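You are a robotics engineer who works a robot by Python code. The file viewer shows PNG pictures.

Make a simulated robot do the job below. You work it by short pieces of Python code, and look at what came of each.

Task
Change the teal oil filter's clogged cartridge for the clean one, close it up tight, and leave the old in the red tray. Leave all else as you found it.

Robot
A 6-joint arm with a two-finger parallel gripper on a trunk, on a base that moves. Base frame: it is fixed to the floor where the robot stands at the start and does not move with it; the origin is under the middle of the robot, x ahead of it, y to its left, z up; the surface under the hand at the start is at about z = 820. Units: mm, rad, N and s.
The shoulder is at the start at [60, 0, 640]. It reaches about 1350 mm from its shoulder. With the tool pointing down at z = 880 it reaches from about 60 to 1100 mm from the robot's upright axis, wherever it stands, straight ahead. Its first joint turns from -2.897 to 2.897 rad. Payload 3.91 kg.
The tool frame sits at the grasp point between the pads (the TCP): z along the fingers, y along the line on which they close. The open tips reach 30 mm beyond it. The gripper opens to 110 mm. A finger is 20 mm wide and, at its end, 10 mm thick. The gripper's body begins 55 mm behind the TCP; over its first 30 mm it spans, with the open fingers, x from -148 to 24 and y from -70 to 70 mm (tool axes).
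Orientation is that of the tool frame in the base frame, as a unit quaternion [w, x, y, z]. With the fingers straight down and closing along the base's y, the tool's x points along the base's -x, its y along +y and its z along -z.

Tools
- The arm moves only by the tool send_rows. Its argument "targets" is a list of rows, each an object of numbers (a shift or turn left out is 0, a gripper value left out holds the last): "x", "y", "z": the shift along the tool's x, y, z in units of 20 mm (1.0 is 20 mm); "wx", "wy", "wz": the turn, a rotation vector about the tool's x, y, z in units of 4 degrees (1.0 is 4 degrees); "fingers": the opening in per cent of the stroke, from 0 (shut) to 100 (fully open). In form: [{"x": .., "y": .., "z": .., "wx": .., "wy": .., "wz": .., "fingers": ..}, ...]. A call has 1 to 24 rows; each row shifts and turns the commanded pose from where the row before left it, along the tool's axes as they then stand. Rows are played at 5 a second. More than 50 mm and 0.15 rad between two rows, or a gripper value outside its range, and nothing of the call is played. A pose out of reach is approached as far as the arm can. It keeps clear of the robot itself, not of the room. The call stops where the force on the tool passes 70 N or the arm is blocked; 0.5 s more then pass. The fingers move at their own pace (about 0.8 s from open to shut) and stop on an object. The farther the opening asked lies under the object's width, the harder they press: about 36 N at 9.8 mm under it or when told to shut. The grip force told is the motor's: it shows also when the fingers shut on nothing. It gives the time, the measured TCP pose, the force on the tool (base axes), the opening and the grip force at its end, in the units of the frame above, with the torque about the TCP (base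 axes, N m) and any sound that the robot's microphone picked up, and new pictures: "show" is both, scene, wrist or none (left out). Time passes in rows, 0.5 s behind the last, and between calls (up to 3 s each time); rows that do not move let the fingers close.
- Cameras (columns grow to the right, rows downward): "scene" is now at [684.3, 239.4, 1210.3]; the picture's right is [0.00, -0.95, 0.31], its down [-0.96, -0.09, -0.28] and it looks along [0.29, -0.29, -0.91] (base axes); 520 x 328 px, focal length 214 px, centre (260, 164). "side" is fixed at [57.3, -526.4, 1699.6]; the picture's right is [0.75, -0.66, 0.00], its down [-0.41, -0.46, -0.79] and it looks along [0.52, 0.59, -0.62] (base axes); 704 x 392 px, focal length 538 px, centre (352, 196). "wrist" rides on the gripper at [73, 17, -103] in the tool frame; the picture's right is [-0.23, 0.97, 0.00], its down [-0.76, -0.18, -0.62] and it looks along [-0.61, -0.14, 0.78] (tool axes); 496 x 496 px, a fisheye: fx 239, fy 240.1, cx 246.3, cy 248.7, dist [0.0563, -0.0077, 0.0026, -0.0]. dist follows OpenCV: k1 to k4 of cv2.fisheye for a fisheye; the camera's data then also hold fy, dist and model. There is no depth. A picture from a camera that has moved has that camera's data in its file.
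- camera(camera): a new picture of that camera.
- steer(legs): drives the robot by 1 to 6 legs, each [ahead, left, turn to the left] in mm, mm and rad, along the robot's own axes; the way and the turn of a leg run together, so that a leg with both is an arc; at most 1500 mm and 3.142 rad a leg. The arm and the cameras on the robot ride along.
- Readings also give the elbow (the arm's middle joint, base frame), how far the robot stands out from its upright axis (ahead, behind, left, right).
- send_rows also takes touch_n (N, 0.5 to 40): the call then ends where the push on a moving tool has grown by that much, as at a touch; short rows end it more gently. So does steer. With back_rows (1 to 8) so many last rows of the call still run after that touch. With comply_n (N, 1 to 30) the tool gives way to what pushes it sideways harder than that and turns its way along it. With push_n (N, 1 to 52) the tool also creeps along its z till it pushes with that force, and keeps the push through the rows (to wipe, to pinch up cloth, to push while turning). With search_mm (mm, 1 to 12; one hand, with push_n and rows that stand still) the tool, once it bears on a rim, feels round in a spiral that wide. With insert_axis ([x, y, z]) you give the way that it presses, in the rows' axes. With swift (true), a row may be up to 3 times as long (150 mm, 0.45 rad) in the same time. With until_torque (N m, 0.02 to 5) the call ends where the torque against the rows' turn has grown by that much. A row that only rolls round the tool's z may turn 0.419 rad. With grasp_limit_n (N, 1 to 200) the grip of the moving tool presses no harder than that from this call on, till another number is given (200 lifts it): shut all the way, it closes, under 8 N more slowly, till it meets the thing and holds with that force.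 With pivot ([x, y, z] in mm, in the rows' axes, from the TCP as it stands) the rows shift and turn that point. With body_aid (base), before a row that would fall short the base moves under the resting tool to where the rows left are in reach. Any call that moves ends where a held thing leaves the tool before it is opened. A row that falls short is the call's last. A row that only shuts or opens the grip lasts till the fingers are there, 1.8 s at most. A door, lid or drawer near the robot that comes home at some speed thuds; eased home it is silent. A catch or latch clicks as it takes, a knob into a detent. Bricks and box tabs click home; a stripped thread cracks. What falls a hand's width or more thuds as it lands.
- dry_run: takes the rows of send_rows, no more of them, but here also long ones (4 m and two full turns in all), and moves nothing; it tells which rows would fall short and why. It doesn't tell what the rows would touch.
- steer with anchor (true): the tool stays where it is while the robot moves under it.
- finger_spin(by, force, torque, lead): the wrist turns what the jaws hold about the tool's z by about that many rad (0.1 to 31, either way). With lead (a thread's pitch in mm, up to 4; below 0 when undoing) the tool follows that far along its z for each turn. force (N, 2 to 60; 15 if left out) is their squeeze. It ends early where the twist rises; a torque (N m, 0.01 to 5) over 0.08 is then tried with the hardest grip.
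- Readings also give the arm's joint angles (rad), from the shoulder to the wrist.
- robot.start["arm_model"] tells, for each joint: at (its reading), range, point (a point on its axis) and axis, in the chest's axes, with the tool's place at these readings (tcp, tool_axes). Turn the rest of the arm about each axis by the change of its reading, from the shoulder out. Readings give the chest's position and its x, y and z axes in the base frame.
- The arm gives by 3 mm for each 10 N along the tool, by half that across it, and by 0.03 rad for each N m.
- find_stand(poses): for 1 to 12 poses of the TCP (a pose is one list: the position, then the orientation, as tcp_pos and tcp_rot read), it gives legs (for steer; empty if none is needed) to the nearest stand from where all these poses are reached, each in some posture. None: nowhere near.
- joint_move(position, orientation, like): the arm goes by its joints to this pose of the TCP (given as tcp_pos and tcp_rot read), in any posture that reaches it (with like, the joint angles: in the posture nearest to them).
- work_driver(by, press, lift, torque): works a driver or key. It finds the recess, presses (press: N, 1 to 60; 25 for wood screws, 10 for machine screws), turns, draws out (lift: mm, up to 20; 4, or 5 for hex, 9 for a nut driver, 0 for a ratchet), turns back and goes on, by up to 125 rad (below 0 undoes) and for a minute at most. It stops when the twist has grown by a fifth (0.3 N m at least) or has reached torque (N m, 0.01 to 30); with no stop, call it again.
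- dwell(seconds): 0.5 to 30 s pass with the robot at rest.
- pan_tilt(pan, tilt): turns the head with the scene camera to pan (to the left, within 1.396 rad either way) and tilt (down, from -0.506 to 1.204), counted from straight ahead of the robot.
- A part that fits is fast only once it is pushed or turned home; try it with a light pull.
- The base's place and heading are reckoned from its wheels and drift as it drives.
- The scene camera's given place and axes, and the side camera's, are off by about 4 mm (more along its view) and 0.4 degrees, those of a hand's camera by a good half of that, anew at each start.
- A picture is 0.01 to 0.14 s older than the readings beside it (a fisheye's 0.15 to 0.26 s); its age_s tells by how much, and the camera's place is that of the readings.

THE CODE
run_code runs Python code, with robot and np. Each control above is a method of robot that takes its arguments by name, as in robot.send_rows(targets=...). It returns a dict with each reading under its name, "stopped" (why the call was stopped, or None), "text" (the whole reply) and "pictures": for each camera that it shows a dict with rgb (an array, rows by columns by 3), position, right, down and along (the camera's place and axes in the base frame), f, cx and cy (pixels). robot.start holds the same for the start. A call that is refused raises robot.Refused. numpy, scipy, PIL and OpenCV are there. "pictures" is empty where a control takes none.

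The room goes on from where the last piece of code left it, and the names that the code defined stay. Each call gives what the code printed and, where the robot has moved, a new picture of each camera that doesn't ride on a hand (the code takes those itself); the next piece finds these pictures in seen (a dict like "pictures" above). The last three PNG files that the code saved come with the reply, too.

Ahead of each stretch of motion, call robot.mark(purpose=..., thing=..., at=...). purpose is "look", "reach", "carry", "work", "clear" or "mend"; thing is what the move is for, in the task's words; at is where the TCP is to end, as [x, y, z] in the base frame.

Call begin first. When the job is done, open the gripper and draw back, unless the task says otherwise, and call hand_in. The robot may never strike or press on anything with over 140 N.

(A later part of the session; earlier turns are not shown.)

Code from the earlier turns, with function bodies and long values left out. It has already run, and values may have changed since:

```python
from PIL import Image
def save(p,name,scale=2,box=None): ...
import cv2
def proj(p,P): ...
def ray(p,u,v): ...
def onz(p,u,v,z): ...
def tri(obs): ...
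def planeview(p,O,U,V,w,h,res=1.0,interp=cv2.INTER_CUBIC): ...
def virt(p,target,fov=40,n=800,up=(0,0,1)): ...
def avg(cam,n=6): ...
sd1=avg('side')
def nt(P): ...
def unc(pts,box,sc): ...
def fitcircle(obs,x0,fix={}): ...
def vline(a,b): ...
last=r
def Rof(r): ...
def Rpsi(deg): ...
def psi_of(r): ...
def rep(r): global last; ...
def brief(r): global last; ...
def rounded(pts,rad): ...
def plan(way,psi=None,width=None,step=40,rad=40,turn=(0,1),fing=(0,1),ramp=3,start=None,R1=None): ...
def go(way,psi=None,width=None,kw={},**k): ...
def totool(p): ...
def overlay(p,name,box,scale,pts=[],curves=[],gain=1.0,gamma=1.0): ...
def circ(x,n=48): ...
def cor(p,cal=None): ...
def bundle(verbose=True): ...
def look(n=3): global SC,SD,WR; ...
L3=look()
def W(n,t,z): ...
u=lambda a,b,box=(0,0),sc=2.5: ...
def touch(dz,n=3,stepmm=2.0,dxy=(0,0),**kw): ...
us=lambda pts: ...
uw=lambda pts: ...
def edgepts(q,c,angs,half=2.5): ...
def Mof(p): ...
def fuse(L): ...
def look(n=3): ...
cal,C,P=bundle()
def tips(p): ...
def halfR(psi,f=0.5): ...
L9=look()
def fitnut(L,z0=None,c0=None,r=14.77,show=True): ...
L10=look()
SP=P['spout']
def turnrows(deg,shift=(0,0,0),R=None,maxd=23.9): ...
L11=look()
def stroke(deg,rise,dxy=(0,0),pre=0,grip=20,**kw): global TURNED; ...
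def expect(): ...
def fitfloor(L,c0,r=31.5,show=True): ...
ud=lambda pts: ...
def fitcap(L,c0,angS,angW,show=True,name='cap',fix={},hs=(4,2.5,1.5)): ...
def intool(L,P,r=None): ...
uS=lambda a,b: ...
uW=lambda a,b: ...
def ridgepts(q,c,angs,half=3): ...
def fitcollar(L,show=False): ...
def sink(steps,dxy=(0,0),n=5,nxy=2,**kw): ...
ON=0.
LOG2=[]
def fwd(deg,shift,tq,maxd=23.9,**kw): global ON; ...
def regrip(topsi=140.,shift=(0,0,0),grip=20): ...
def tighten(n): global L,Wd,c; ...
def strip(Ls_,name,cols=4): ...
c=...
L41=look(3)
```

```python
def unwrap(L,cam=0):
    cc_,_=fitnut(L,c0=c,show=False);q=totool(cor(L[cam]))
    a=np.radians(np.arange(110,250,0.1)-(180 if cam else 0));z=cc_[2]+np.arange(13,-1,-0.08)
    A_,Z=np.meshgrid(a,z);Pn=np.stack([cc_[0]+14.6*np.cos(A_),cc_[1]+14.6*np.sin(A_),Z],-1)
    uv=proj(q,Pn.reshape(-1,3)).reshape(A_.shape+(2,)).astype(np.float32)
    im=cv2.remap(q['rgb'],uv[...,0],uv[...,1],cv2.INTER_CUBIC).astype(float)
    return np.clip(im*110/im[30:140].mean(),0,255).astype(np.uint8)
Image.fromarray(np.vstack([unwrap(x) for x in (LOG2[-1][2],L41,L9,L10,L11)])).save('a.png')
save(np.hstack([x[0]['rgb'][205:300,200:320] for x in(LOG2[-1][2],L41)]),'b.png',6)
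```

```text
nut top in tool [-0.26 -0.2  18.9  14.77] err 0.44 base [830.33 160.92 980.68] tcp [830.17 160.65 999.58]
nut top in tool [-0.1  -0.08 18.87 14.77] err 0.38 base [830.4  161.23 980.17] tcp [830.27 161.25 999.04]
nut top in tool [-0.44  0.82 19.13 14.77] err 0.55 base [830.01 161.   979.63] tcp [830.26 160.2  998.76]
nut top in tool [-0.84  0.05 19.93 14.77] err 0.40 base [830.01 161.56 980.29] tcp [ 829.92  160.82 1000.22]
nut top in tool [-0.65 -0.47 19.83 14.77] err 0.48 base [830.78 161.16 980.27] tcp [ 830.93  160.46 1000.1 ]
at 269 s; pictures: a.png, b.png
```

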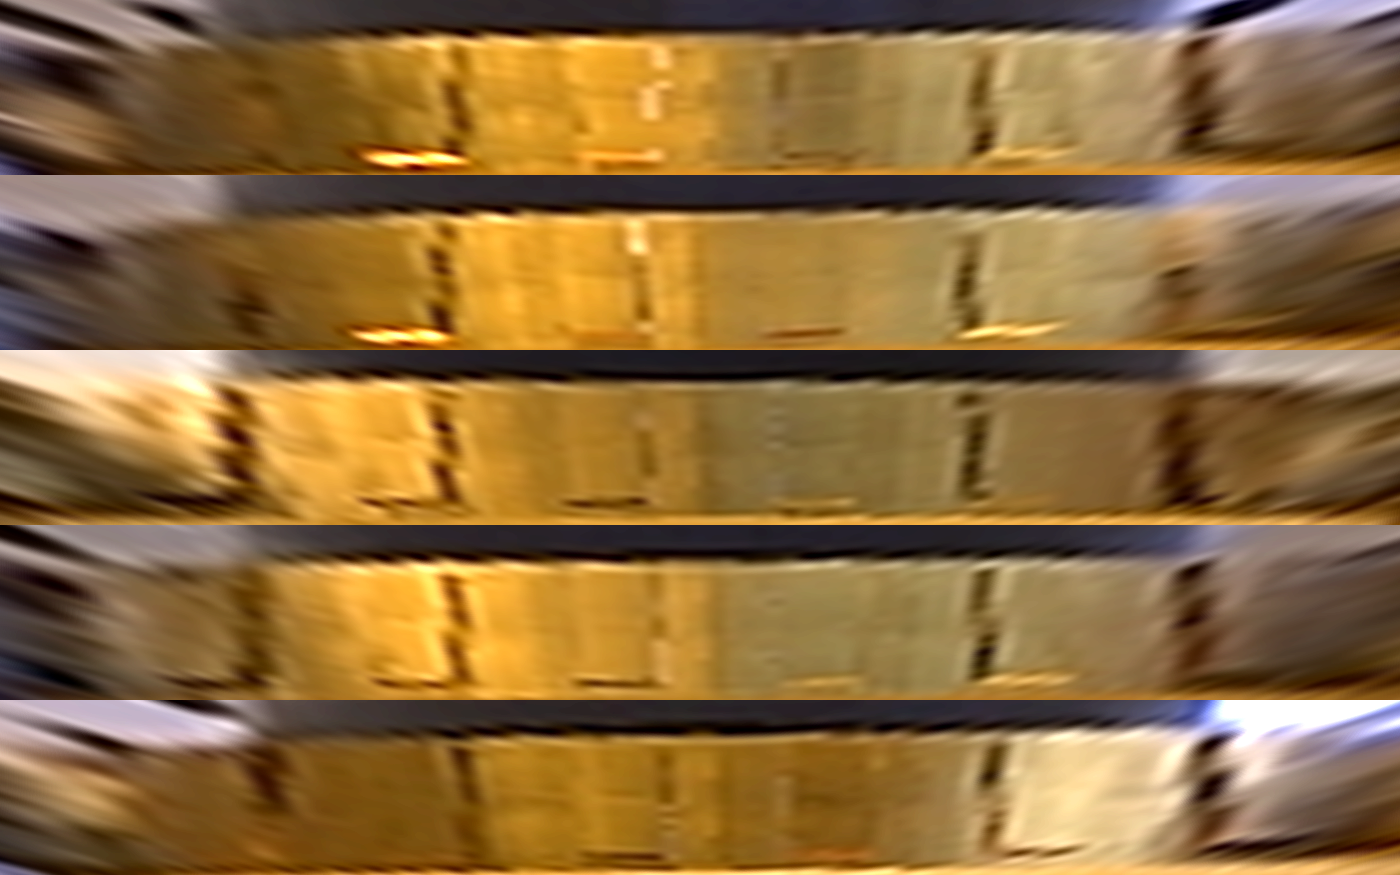

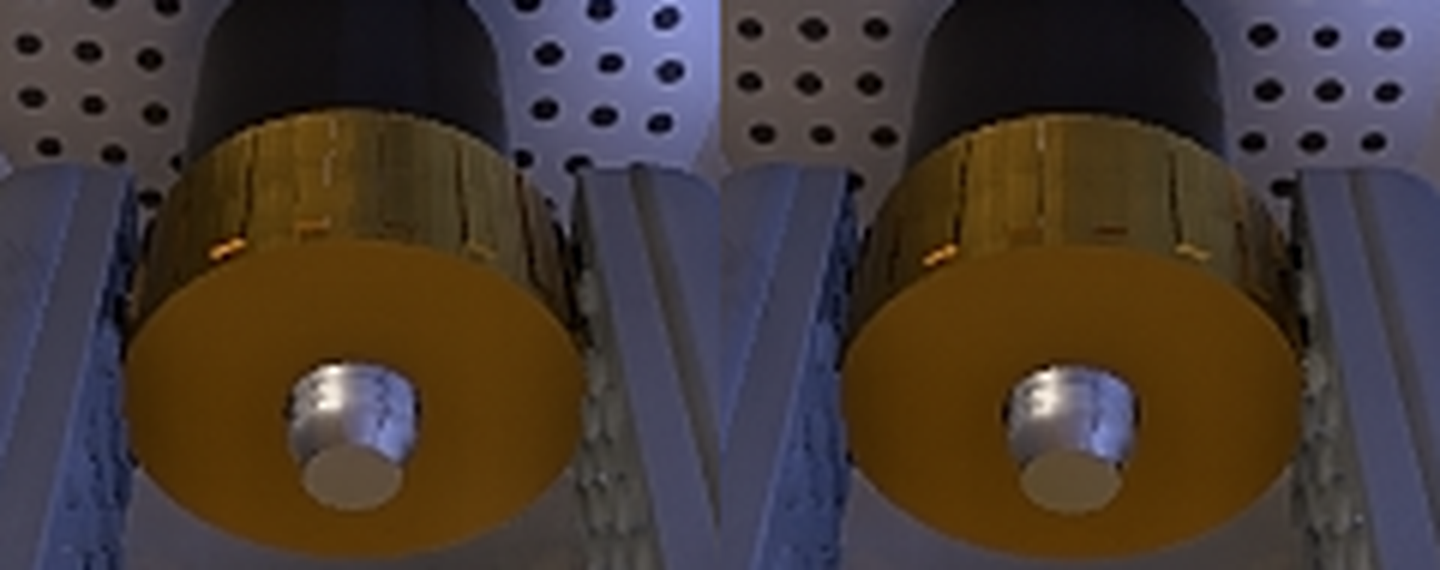

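```python
for i in range(6):
    r=brief(robot.send_rows(targets=[dict(wz=3.5/4)]))
    if r['wrist_torque'][2]>0.36 or r['stopped'] or 'sound' in r['text']: break
L42=look(3)
Image.fromarray(np.vstack([unwrap(x) for x in (LOG2[-1][2],L41,L42)])).save('b.png')
strip([L41,L42,L10,L9],'a.png')
overlay(cor(SC),'c.png',(0,0,520,328),2.5,[SP,P['plate']],[circ(C['foot']),circ(C['rim'])],gamma=0.7)
```

```text
t 269.3 pos [830.3, 160.0, 999.1] psi 101.6 z [ 0.0006 -0.0056] F [-1.0, -0.4, 0.5] M [-0.03, 0.08, 0.18] w 29.1 ff 29.2 stop None ["joints allow a turn about the tool's z of: [4.538, -1.396]"]
t 270.0 pos [830.2, 160.1, 999.1] psi 97.9 z [ 0.0015 -0.0013] F [-1.0, 1.2, -0.4] M [0.0, 0.0, 0.11] w 28.8 ff 28.8 stop None ["joints allow a turn about the tool's z of: [4.363, -1.396]"]
t 270.6 pos [830.0, 160.4, 998.9] psi 94.6 z [0.0014 0.0015] F [-2.0, 0.1, 0.0] M [0.03, 0.03, 0.03] w 28.4 ff 28.1 stop None ["joints allow a turn about the tool's z of: [4.363, -1.571]"]
t 271.2 pos [829.9, 160.9, 998.9] psi 91.3 z [ 0.0029 -0.0028] F [0.1, -0.5, -0.6] M [-0.03, 0.16, 0.24] w 28.4 ff 27.6 stop None ["joints allow a turn about the tool's z of: [4.363, -1.571]"]
t 271.8 pos [829.9, 160.9, 998.9] psi 88.1 z [ 0.0013 -0.0043] F [0.1, 0.4, 1.1] M [0.0, 0.0, 0.32] w 28.6 ff 27.4 stop None ["joints allow a turn about the tool's z of: [4.189, -1.571]"]
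t 272.4 pos [829.9, 160.8, 998.9] psi 84.6 z [ 0.0027 -0.003 ] F [-0.5, 0.0, 0.1] M [-0.05, -0.04, 0.35] w 28.6 ff 27.0 stop None ["joints allow a turn about the tool's z of: [4.189, -1.745]"]
nut top in tool [-0.26 -0.2  18.9  14.77] err 0.44 base [830.33 160.92 980.68] tcp [830.17 160.65 999.58]
nut top in tool [-0.1  -0.08 18.87 14.77] err 0.38 base [830.4  161.23 980.17] tcp [830.27 161.25 999.04]
nut top in tool [-0.53  0.01 18.86 14.77] err 0.16 base [830.46 161.54 980.19] tcp [830.39 161.07 999.05]
at 272 s; pictures: scene, side, b.png, a.png, c.png
```

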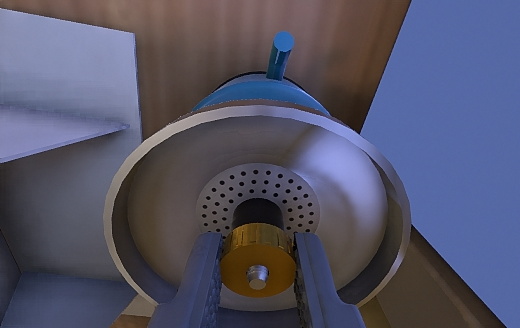

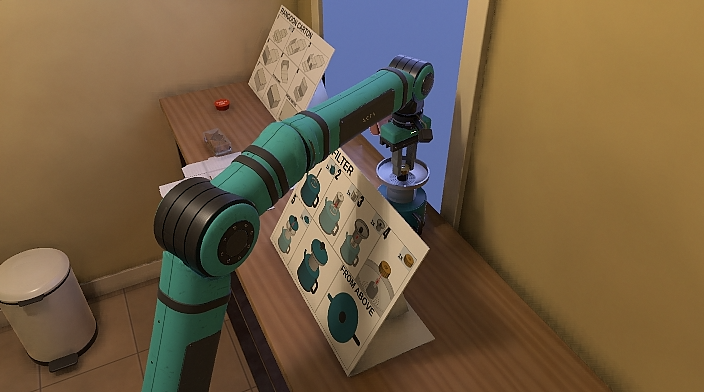

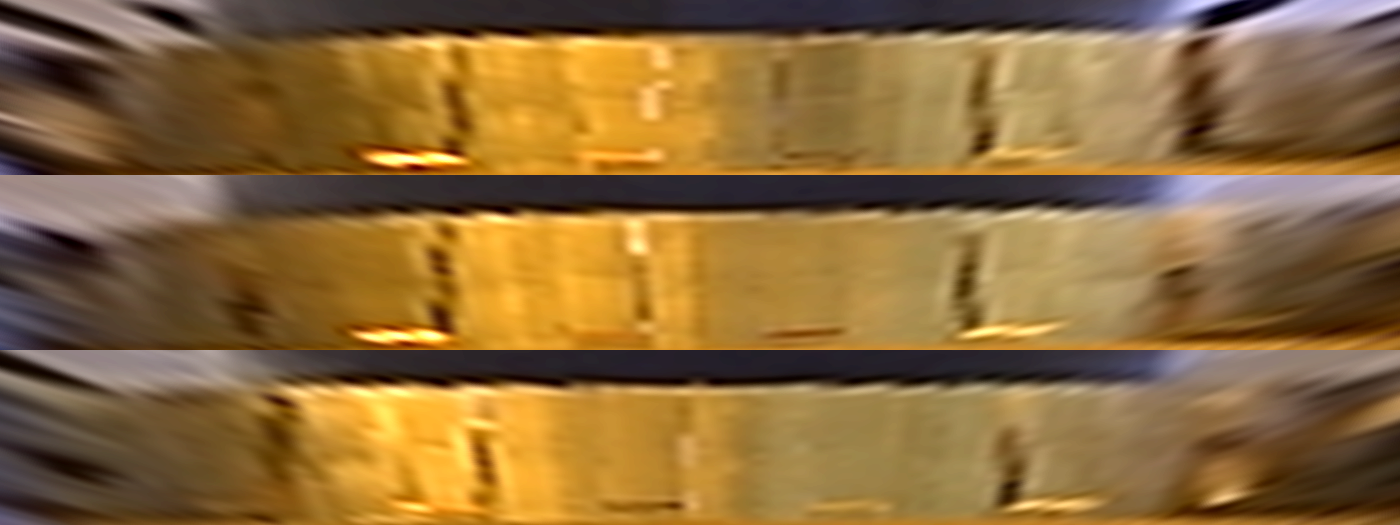

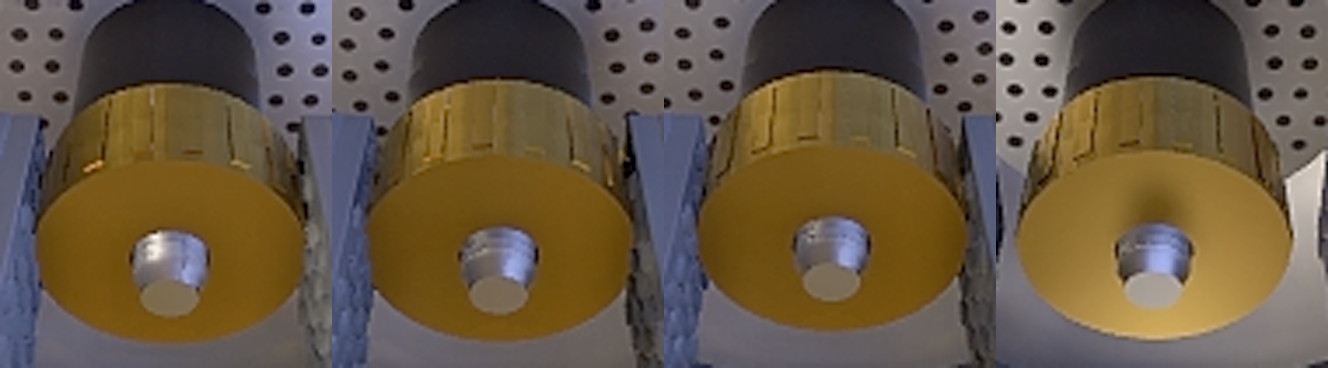

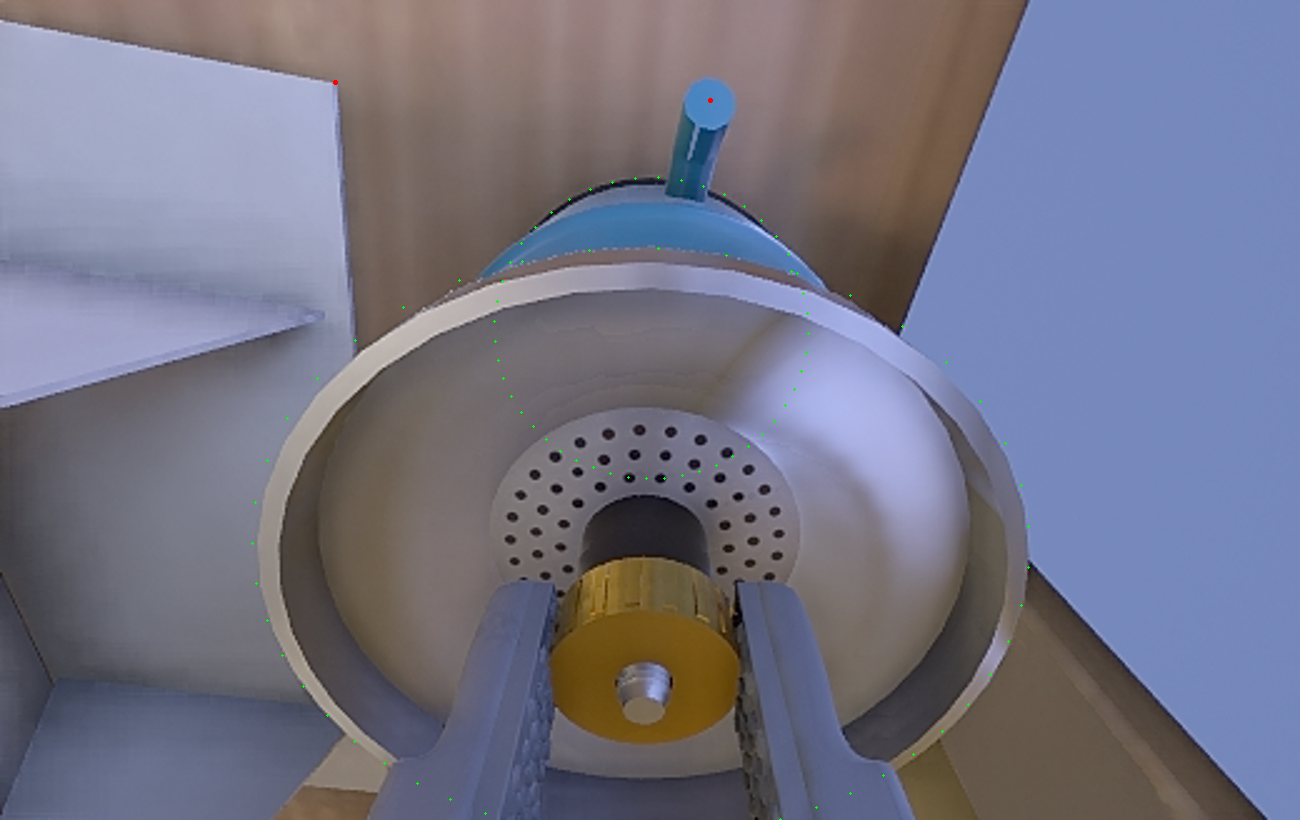

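```python
r=brief(robot.send_rows(targets=[dict(fingers=0),dict(wz=2/4)],grasp_limit_n=200))
Lx=[L42,look(3)]
if r['wrist_torque'][2]<0.45 and not r['stopped']:
    r=brief(robot.send_rows(targets=[dict(wz=2/4)]));Lx.append(look(3))
Image.fromarray(np.vstack([unwrap(x) for x in Lx])).save('b.png')
overlay(cor(SC),'c.png',(0,0,520,328),2.5,[SP,P['plate']],[circ(C['foot']),circ(C['rim'])],gamma=0.7)
```

```text
t 273.1 pos [829.9, 160.8, 998.9] psi 82.5 z [ 0.0011 -0.0043] F [0.2, 0.5, -0.6] M [-0.02, -0.02, 0.41] w 28.5 ff 35.4 stop None ["joints allow a turn about the tool's z of: [4.189, -1.745]"]
t 273.7 pos [829.8, 160.8, 998.9] psi 80.8 z [ 0.0052 -0.0061] F [0.8, -0.8, -0.3] M [0.03, 0.13, 0.46] w 28.5 ff 34.9 stop None ["joints allow a turn about the tool's z of: [4.189, -1.745]"]
nut top in tool [-0.53  0.01 18.86 14.77] err 0.16 base [830.46 161.54 980.19] tcp [830.39 161.07 999.05]
nut top in tool [-0.56 -0.04 18.83 14.77] err 0.39 base [830.34 161.69 980.5 ] tcp [830.22 161.22 999.34]
nut top in tool [-0.64  0.05 18.9  14.77] err 0.51 base [830.43 161.5  980.57] tcp [830.29 160.98 999.47]
at 274 s; pictures: scene, side, b.png, c.png
```

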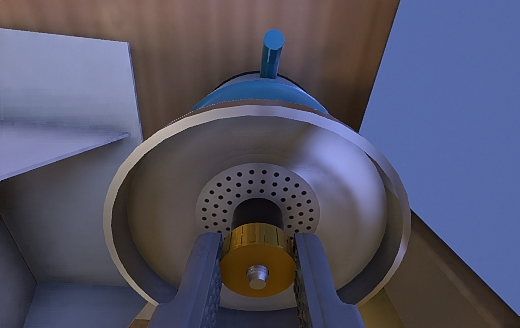

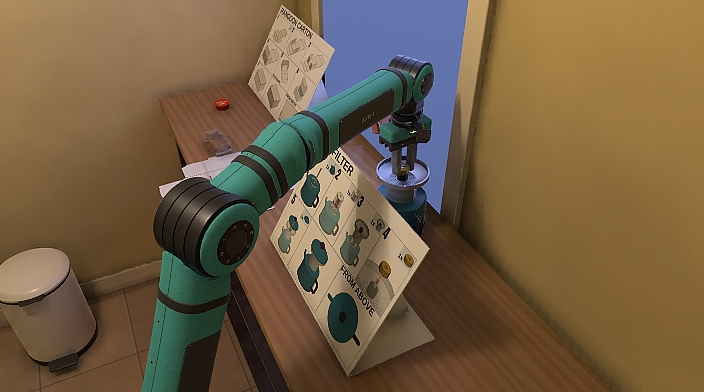

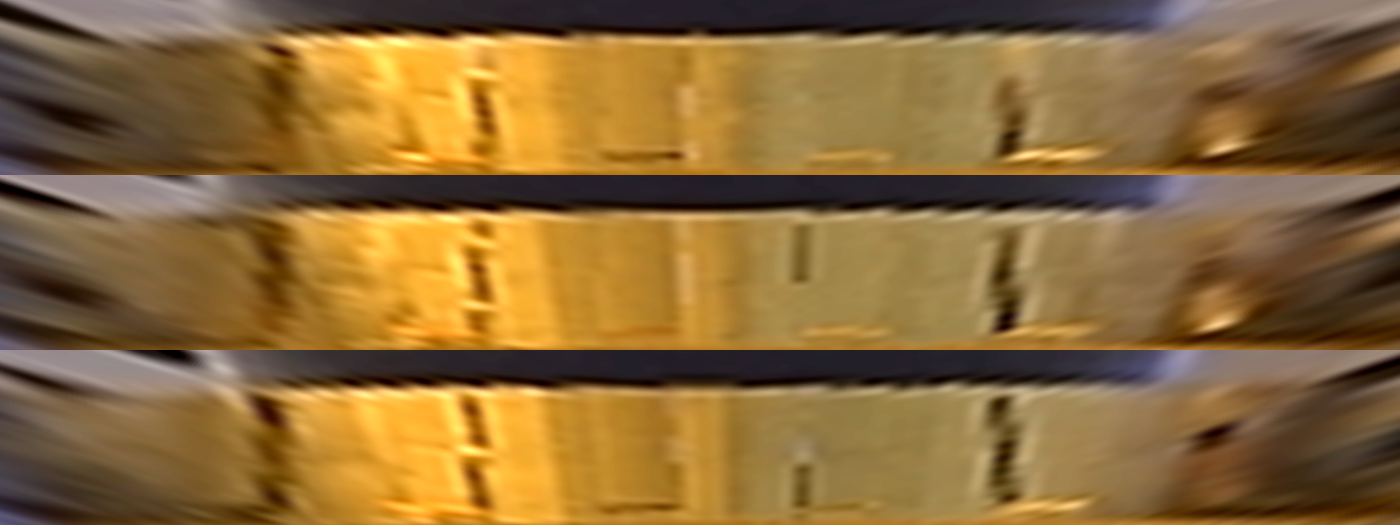

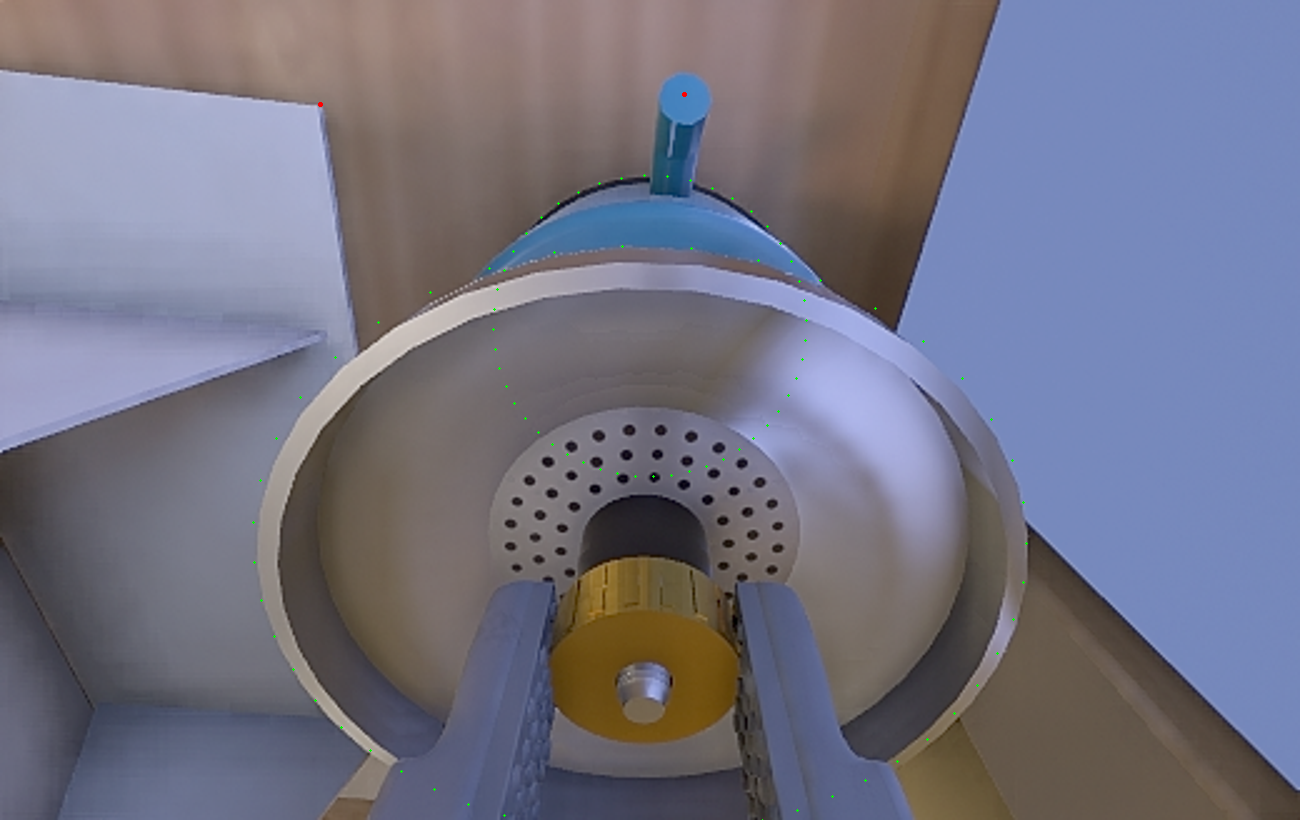

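```python
robot.mark(purpose="clear",thing="oil filter's brass nut",at=[830,161,1060])
brief(robot.send_rows(targets=[dict(fingers=47/1.1)]))
robot.mark(purpose="reach",thing="oil filter's lid",at=[474.5,-623,890])
p=np.array(last['tcp_pos'])
rows=plan([[p[0],p[1],1070],W(735,100,1066),W(705,-110,1055),[474.5,-623,995],[474.5,-623,925]],psi=60,turn=(0.3,0.9),step=49,rad=[35,80,120,55])
print(len(rows));assert len(rows)<=24
brief(robot.send_rows(targets=rows))
L43=look()
AK=np.r_[np.arange(-70,71,10)];BK=np.arange(115,256,10)
kn0,_=fitcap(L3,[0,0,15,14.3],np.arange(-50,51,10),np.arange(135,226,10),name='knob at first',show=False)
kn,KP=fitcap(L43,intool(L43,[474.5,-623,875],14.3),AK,BK,name='knob',hs=(5,3,1.5))
overlay(cor(WR),'c.png',(0,0,496,400),2.2,gamma=0.7)
```

```text
t 274.3 pos [830.6, 160.6, 998.5] psi 79.9 z [ 0.0036 -0.0074] F [0.7, -0.1, 0.1] M [-0.01, 0.01, 0.05] w 47.5 ff 0.1 stop None ['mean force: [0.49, -0.2, -0.32]', "joints allow a turn about the tool's z of: [4.189, -1.745]"]
22
t 280.0 pos [472.0, -620.7, 921.2] psi 59.8 z [-0.0003  0.0045] F [-1.3, -0.1, -0.8] M [-0.01, 0.02, 0.0] w 47.5 ff 0.1 stop None ["joints allow a turn about the tool's z of: [4.887, -0.873]"]
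knob at first in tool [-0.6   0.18 15.09 13.39] err 0.46 base [ 829.61  161.94 1010.32] tcp [ 829.87  161.35 1025.41]
knob in tool [ 0.76 -2.97 46.3  14.  ] err 0.82 base [ 474.23 -622.9   874.83] tcp [ 472.01 -621.02  921.14]
at 280 s; pictures: scene, side, a.png, b.png, c.png
```

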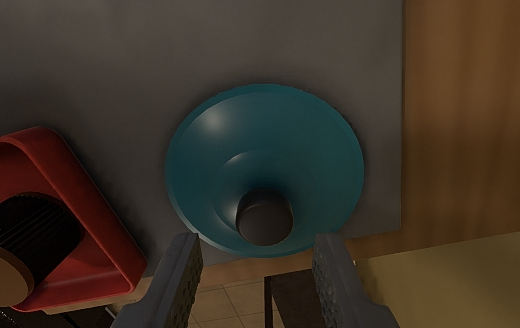

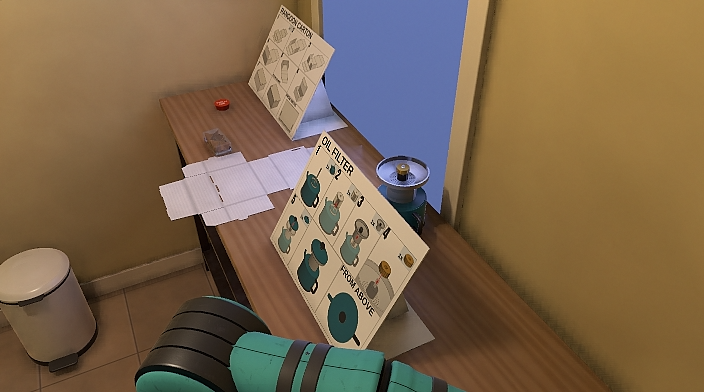

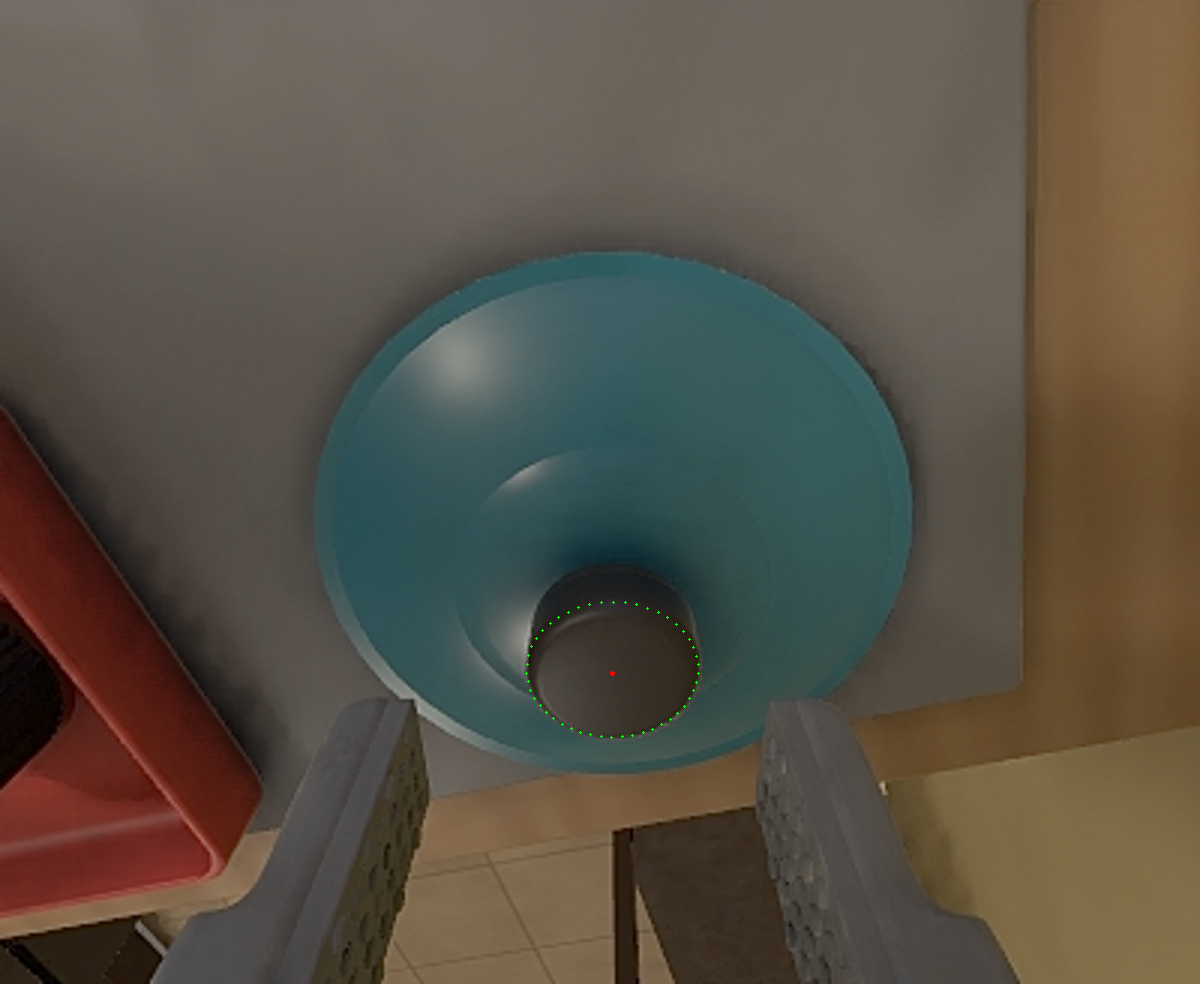

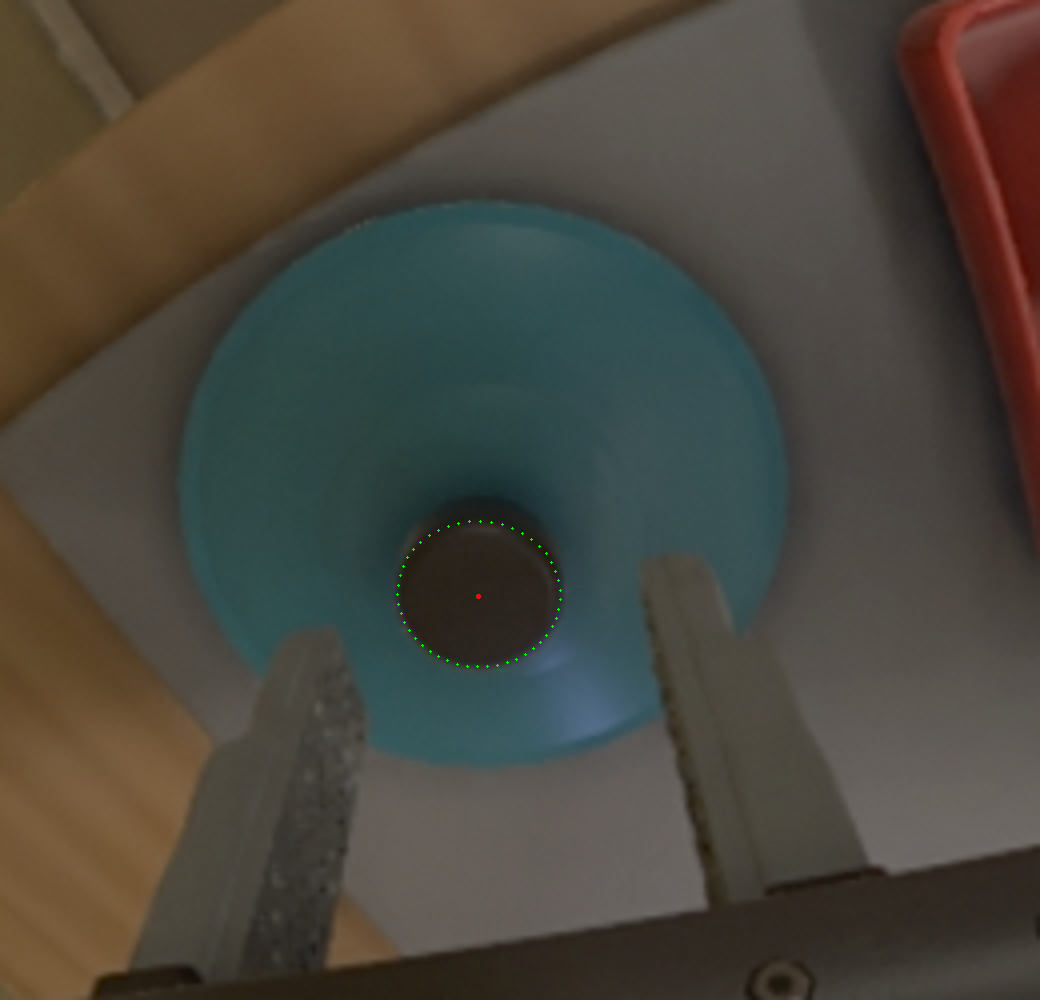

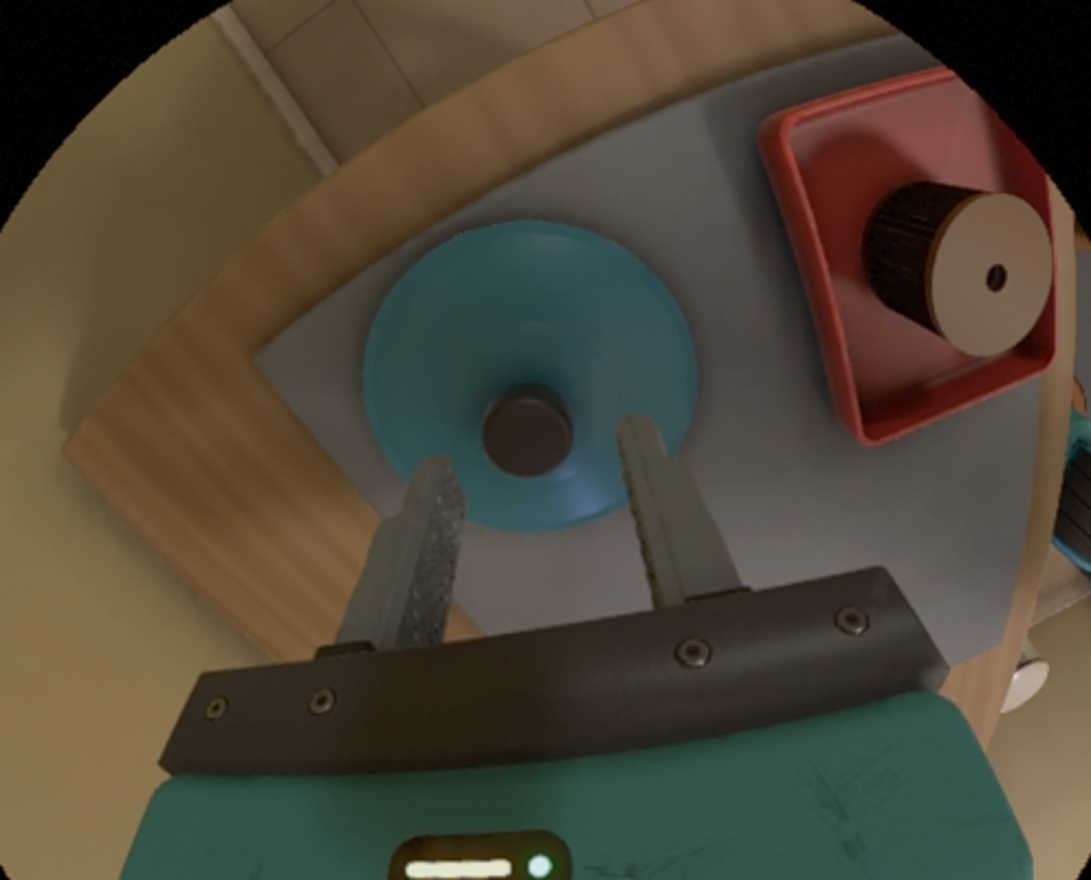

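```python
go([[KP[0],KP[1],905],[KP[0],KP[1],890]],R1=halfR(60),step=11,rad=8,ramp=2,start=SC['tcp'])
r=brief(robot.send_rows(targets=[dict(fingers=0)],grasp_limit_n=25))
assert 26<r['gripper_width']<31
L44=look()
robot.mark(purpose="carry",thing="oil filter's lid",at=[830.2,160.8,1025.5])
p=np.array(last['tcp_pos'])
rows=plan([[p[0],p[1],1020],W(715,-110,1075),W(740,150,1085),[830.2,160.8,1086],[830.2,160.8,1052]],psi=88,turn=(0.15,0.8),step=49.5,rad=[70,130,80,22])
print(len(rows));assert len(rows)<=24
brief(robot.send_rows(targets=rows))
L45=look()
AL=np.r_[np.arange(55,130,8),np.arange(230,305,8)];BL=np.r_[np.arange(50,135,8),np.arange(240,320,8)]
l0,_=fitcap(L3,[0,0,50,63],AL,BL,name='lid at first',show=False)
l1,LW=fitcap(L45,l0,AL,BL,name='lid',hs=(5,3,1.5))
print(fitfloor(Lx[-1],intool(Lx[-1],[830.4,160.6,949],12.5),show=False)[1],fitfloor(L10,intool(L10,[830.4,160.6,949],12.5),show=False)[1])
overlay(cor(SD),'c.png',(340,80,470,240),7,gamma=0.7)
```

```text
t 281.4 pos [475.1, -622.4, 890.2] psi 59.8 z [-0.0003  0.0045] F [-0.5, 0.2, -1.3] M [0.03, 0.02, -0.01] w 47.5 ff 0.2 stop None ["joints allow a turn about the tool's z of: [4.887, -0.873]"]
t 282.4 pos [474.8, -622.0, 890.0] psi 59.8 z [-0.0013  0.0062] F [-0.6, 0.9, 1.3] M [0.06, 0.06, -0.07] w 28.5 ff 23.6 stop None ['mean force: [-0.11, -0.07, 0.6]', "joints allow a turn about the tool's z of: [4.887, -0.873]"]
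23
t 288.0 pos [829.2, 162.3, 1051.0] psi 88.1 z [-0.0001 -0.0057] F [1.1, 1.2, -1.7] M [0.02, -0.03, -0.04] w 28.7 ff 23.7 stop None ["joints allow a turn about the tool's z of: [4.189, -1.571]"]
lid at first in tool [-0.3  -0.5  50.98 62.88] err 0.50 base [830.07 161.59 974.42] tcp [ 829.87  161.35 1025.41]
lid in tool [ 1.32 -0.53 52.05 62.84] err 0.51 base [829.31 161.04 999.42] tcp [ 828.87  162.55 1051.47]
hub foot in tool [ 0.09  0.41 50.08 12.52] err 0.28 base [830.11 160.65 949.39] tcp [830.29 160.98 999.47]
hub foot in tool [-0.7   0.02 51.23 12.52] err 0.22 base [830.14 161.27 948.99] tcp [ 829.92  160.82 1000.22]
[830.11 160.65 949.39] [830.14 161.27 948.99]
at 288 s; pictures: scene, side, a.png, b.png, c.png
```

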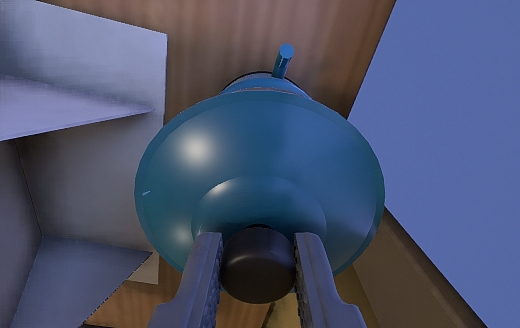

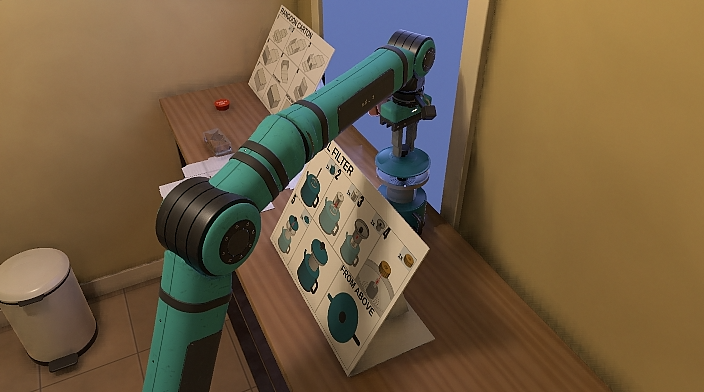

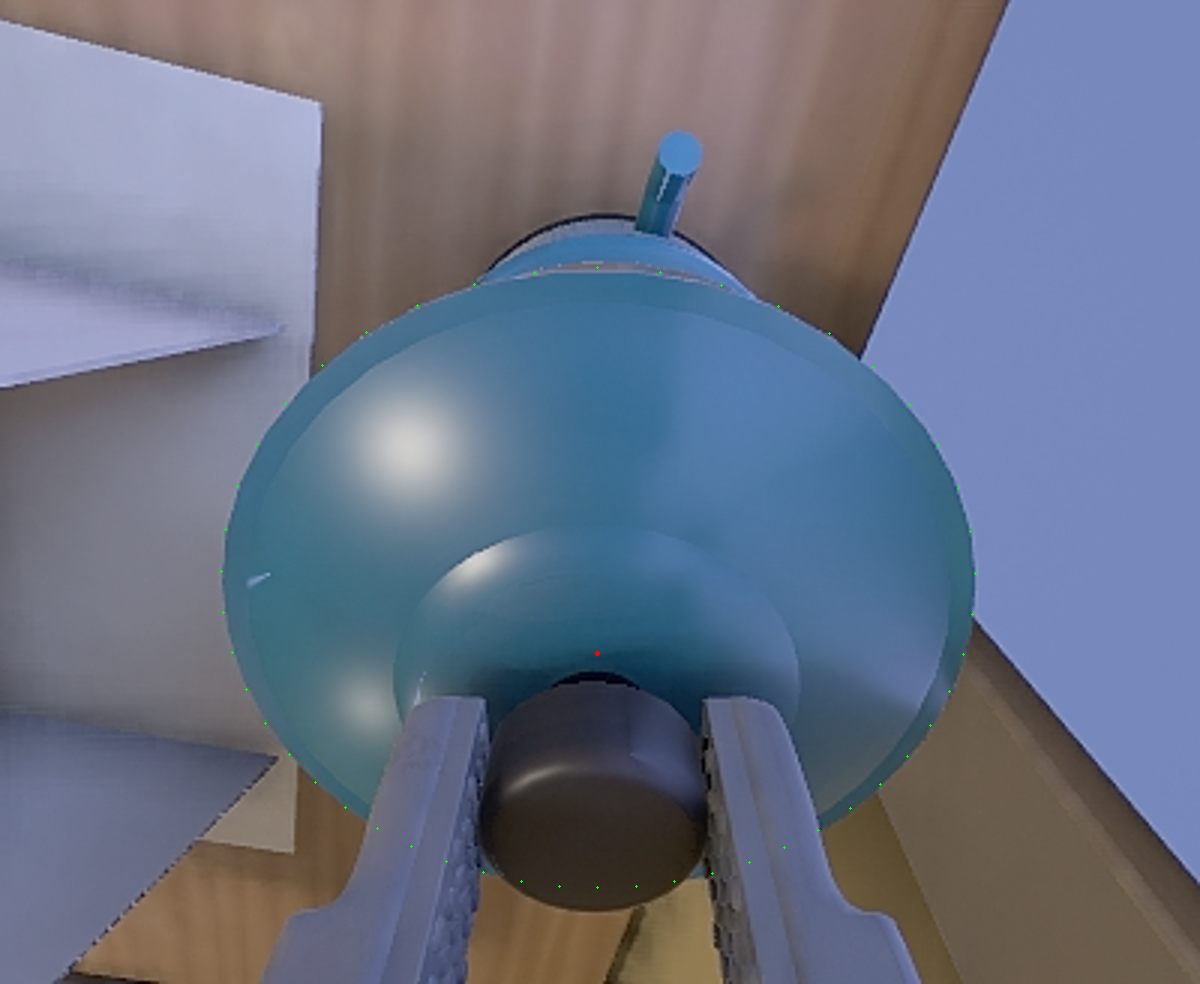

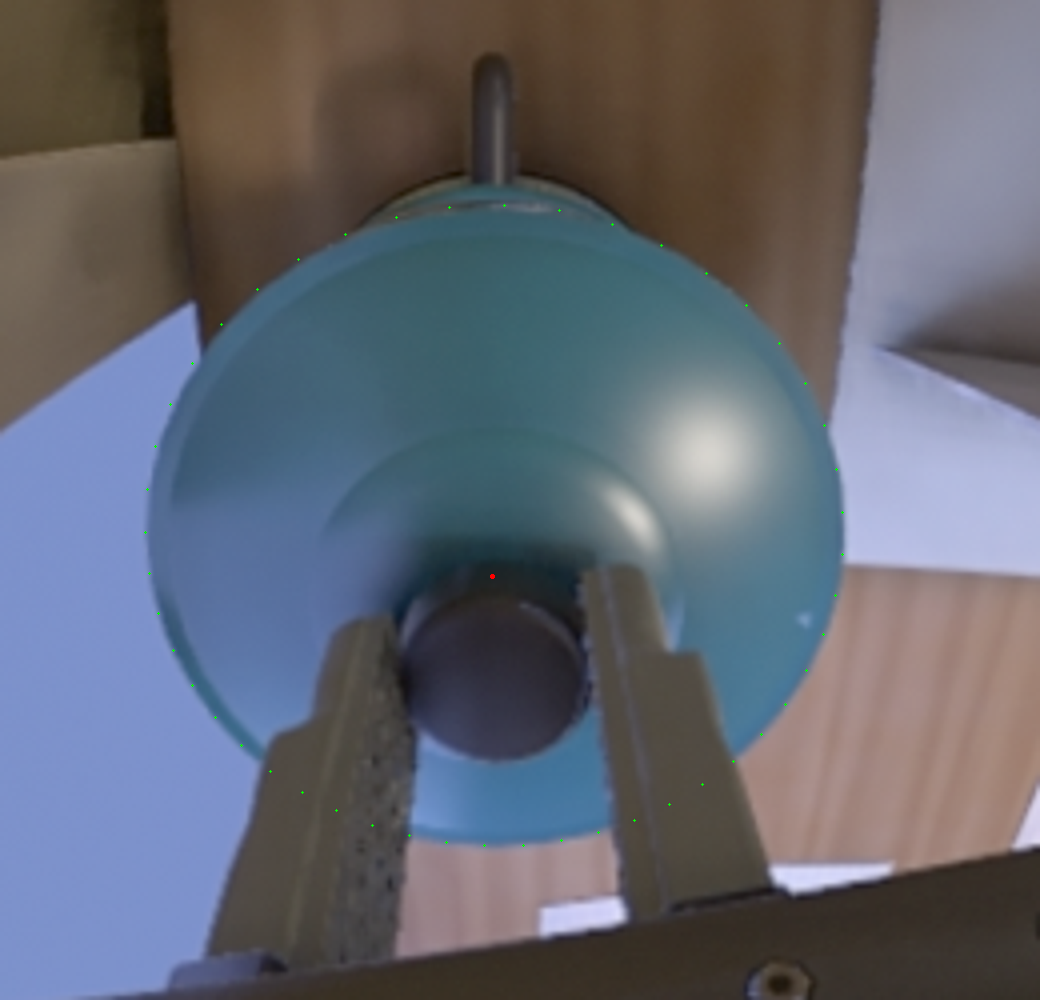

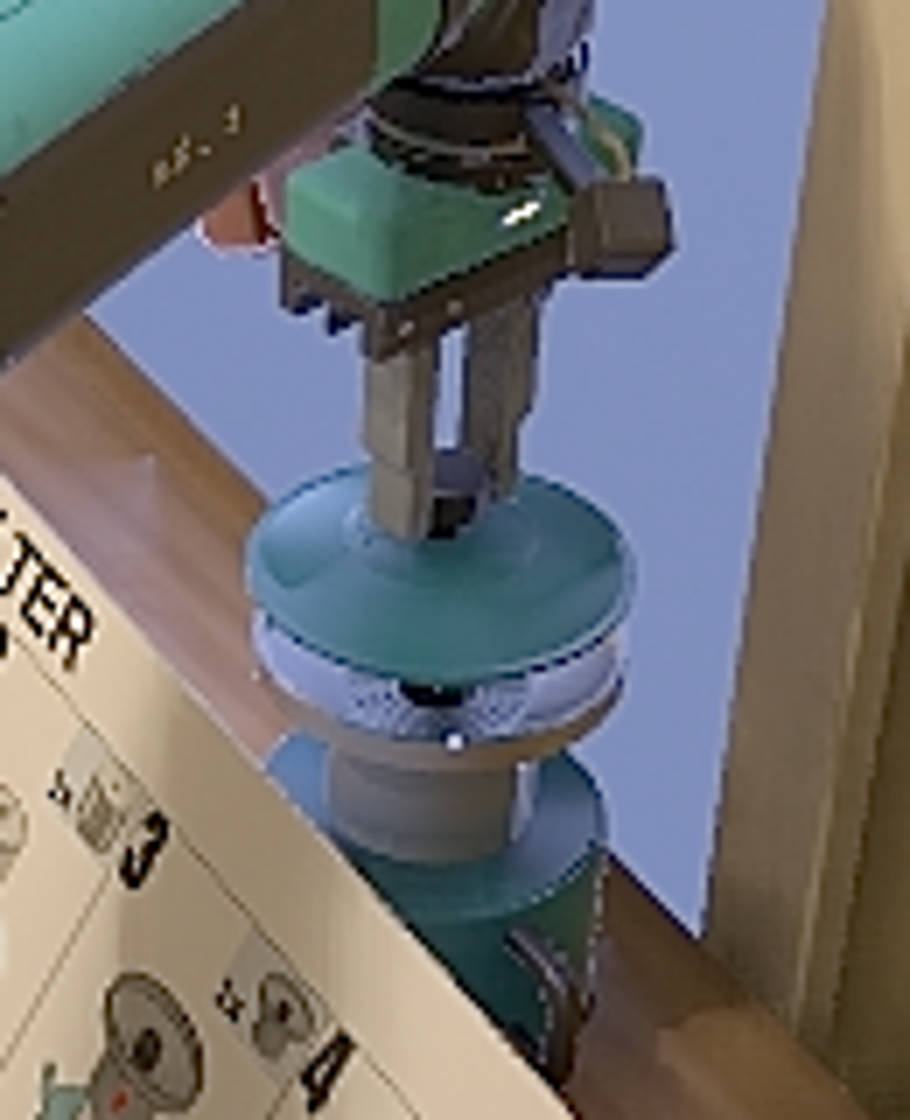

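```python
r=sink([3.5]*3+[2.0]*11,(1.0,-0.1),5)
L46=look()
l2,LW=fitcap(L46,l1,AL,BL,name='lid',hs=(3,1.5),show=False)
a=np.hstack([L3[2]['rgb'][135:225,360:450],SD['rgb'][135:225,360:450]])
save((255*(a/255.)**0.7).astype(np.uint8),'c.png',8)
```

```text
t 291.2 pos [830.7, 160.1, 1026.8] psi 88.1 z [-0.0015 -0.0042] F [0.3, -0.5, -1.4] M [-0.01, 0.02, -0.02] w 28.7 ff 23.8 stop stopped in row 13: the force on the tool changed by as much as was asked; the commanded pose now lies on the row's line, as far along as the tool got ["joints allow a turn about the tool's z of: [4.189, -1.571]", "stopped in row 13: the force on the tool changed by as much as was asked; the commanded pose now lies on the row's line, as far along as the tool got"]
lid in tool [ 0.89 -0.33 52.07 62.85] err 0.42 base [830.14 159.53 974.66] tcp [ 829.93  160.59 1026.73]
at 291 s; pictures: scene, side, c.png
```

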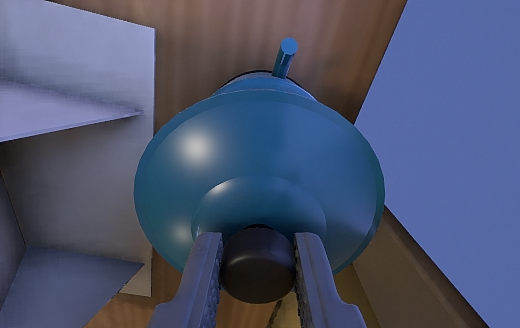

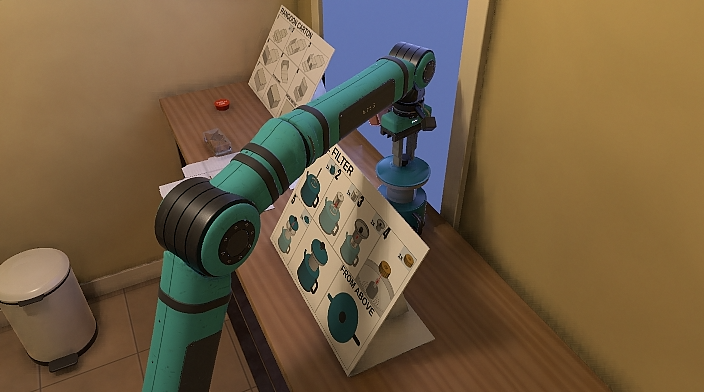

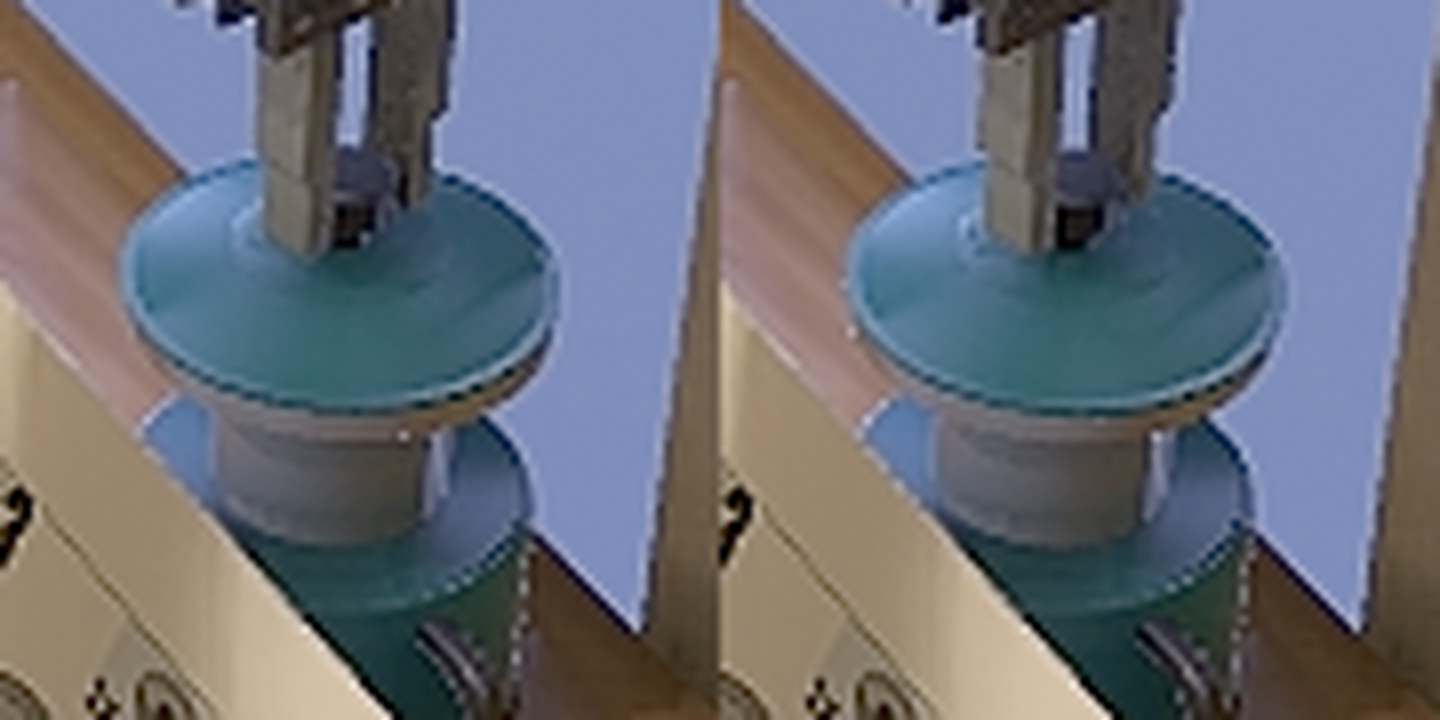

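```python
robot.mark(purpose="clear",thing="oil filter's lid",at=[790,168,1175])
brief(robot.send_rows(targets=[dict(fingers=60/1.1)]))
p=np.array(last['tcp_pos'])
go([[p[0],p[1],1110],[790,168,1175]],width=110,fing=(0.4,1),step=35,rad=40)
L47=look(4)
full=np.arange(0,360,10)
fitcap(L47,intool(L47,[830.2,159.8,974.6],62.9),full,full,name='lid',hs=(3,1.5),show=False)
a=np.hstack([sd1['rgb'][135:240,360:450],SD['rgb'][135:240,360:450]])
save((255*(a/255.)**0.7).astype(np.uint8),'c.png',8)
save(np.vstack([sd1['rgb'],L43[2]['rgb']]),'b.png',1.6)
overlay(cor(SC),'a.png',(0,0,520,328),2.5,[SP,P['plate'],P['TL'],P['TR']],gamma=0.7)
```

```text
t 291.8 pos [829.4, 161.2, 1025.0] psi 88.1 z [-0.0015 -0.0042] F [-0.3, 0.5, 0.2] M [0.02, 0.02, 0.05] w 59.8 ff 0.1 stop None ['mean force: [0.02, 0.7, -0.24]', "joints allow a turn about the tool's z of: [4.189, -1.571]"]
t 293.7 pos [789.9, 167.9, 1176.4] psi 88.1 z [-0.0015 -0.0042] F [0.4, 0.3, 0.2] M [-0.01, 0.01, 0.01] w 110.1 ff 0.1 stop None ["joints allow a turn about the tool's z of: [4.014, -1.222]"]
lid in tool [  6.12 -40.96 202.71  63.85] err 0.77 base [829.93 159.68 973.55] tcp [ 789.64  167.81 1176.32]
at 294 s; pictures: scene, side, c.png, b.png, a.png
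```

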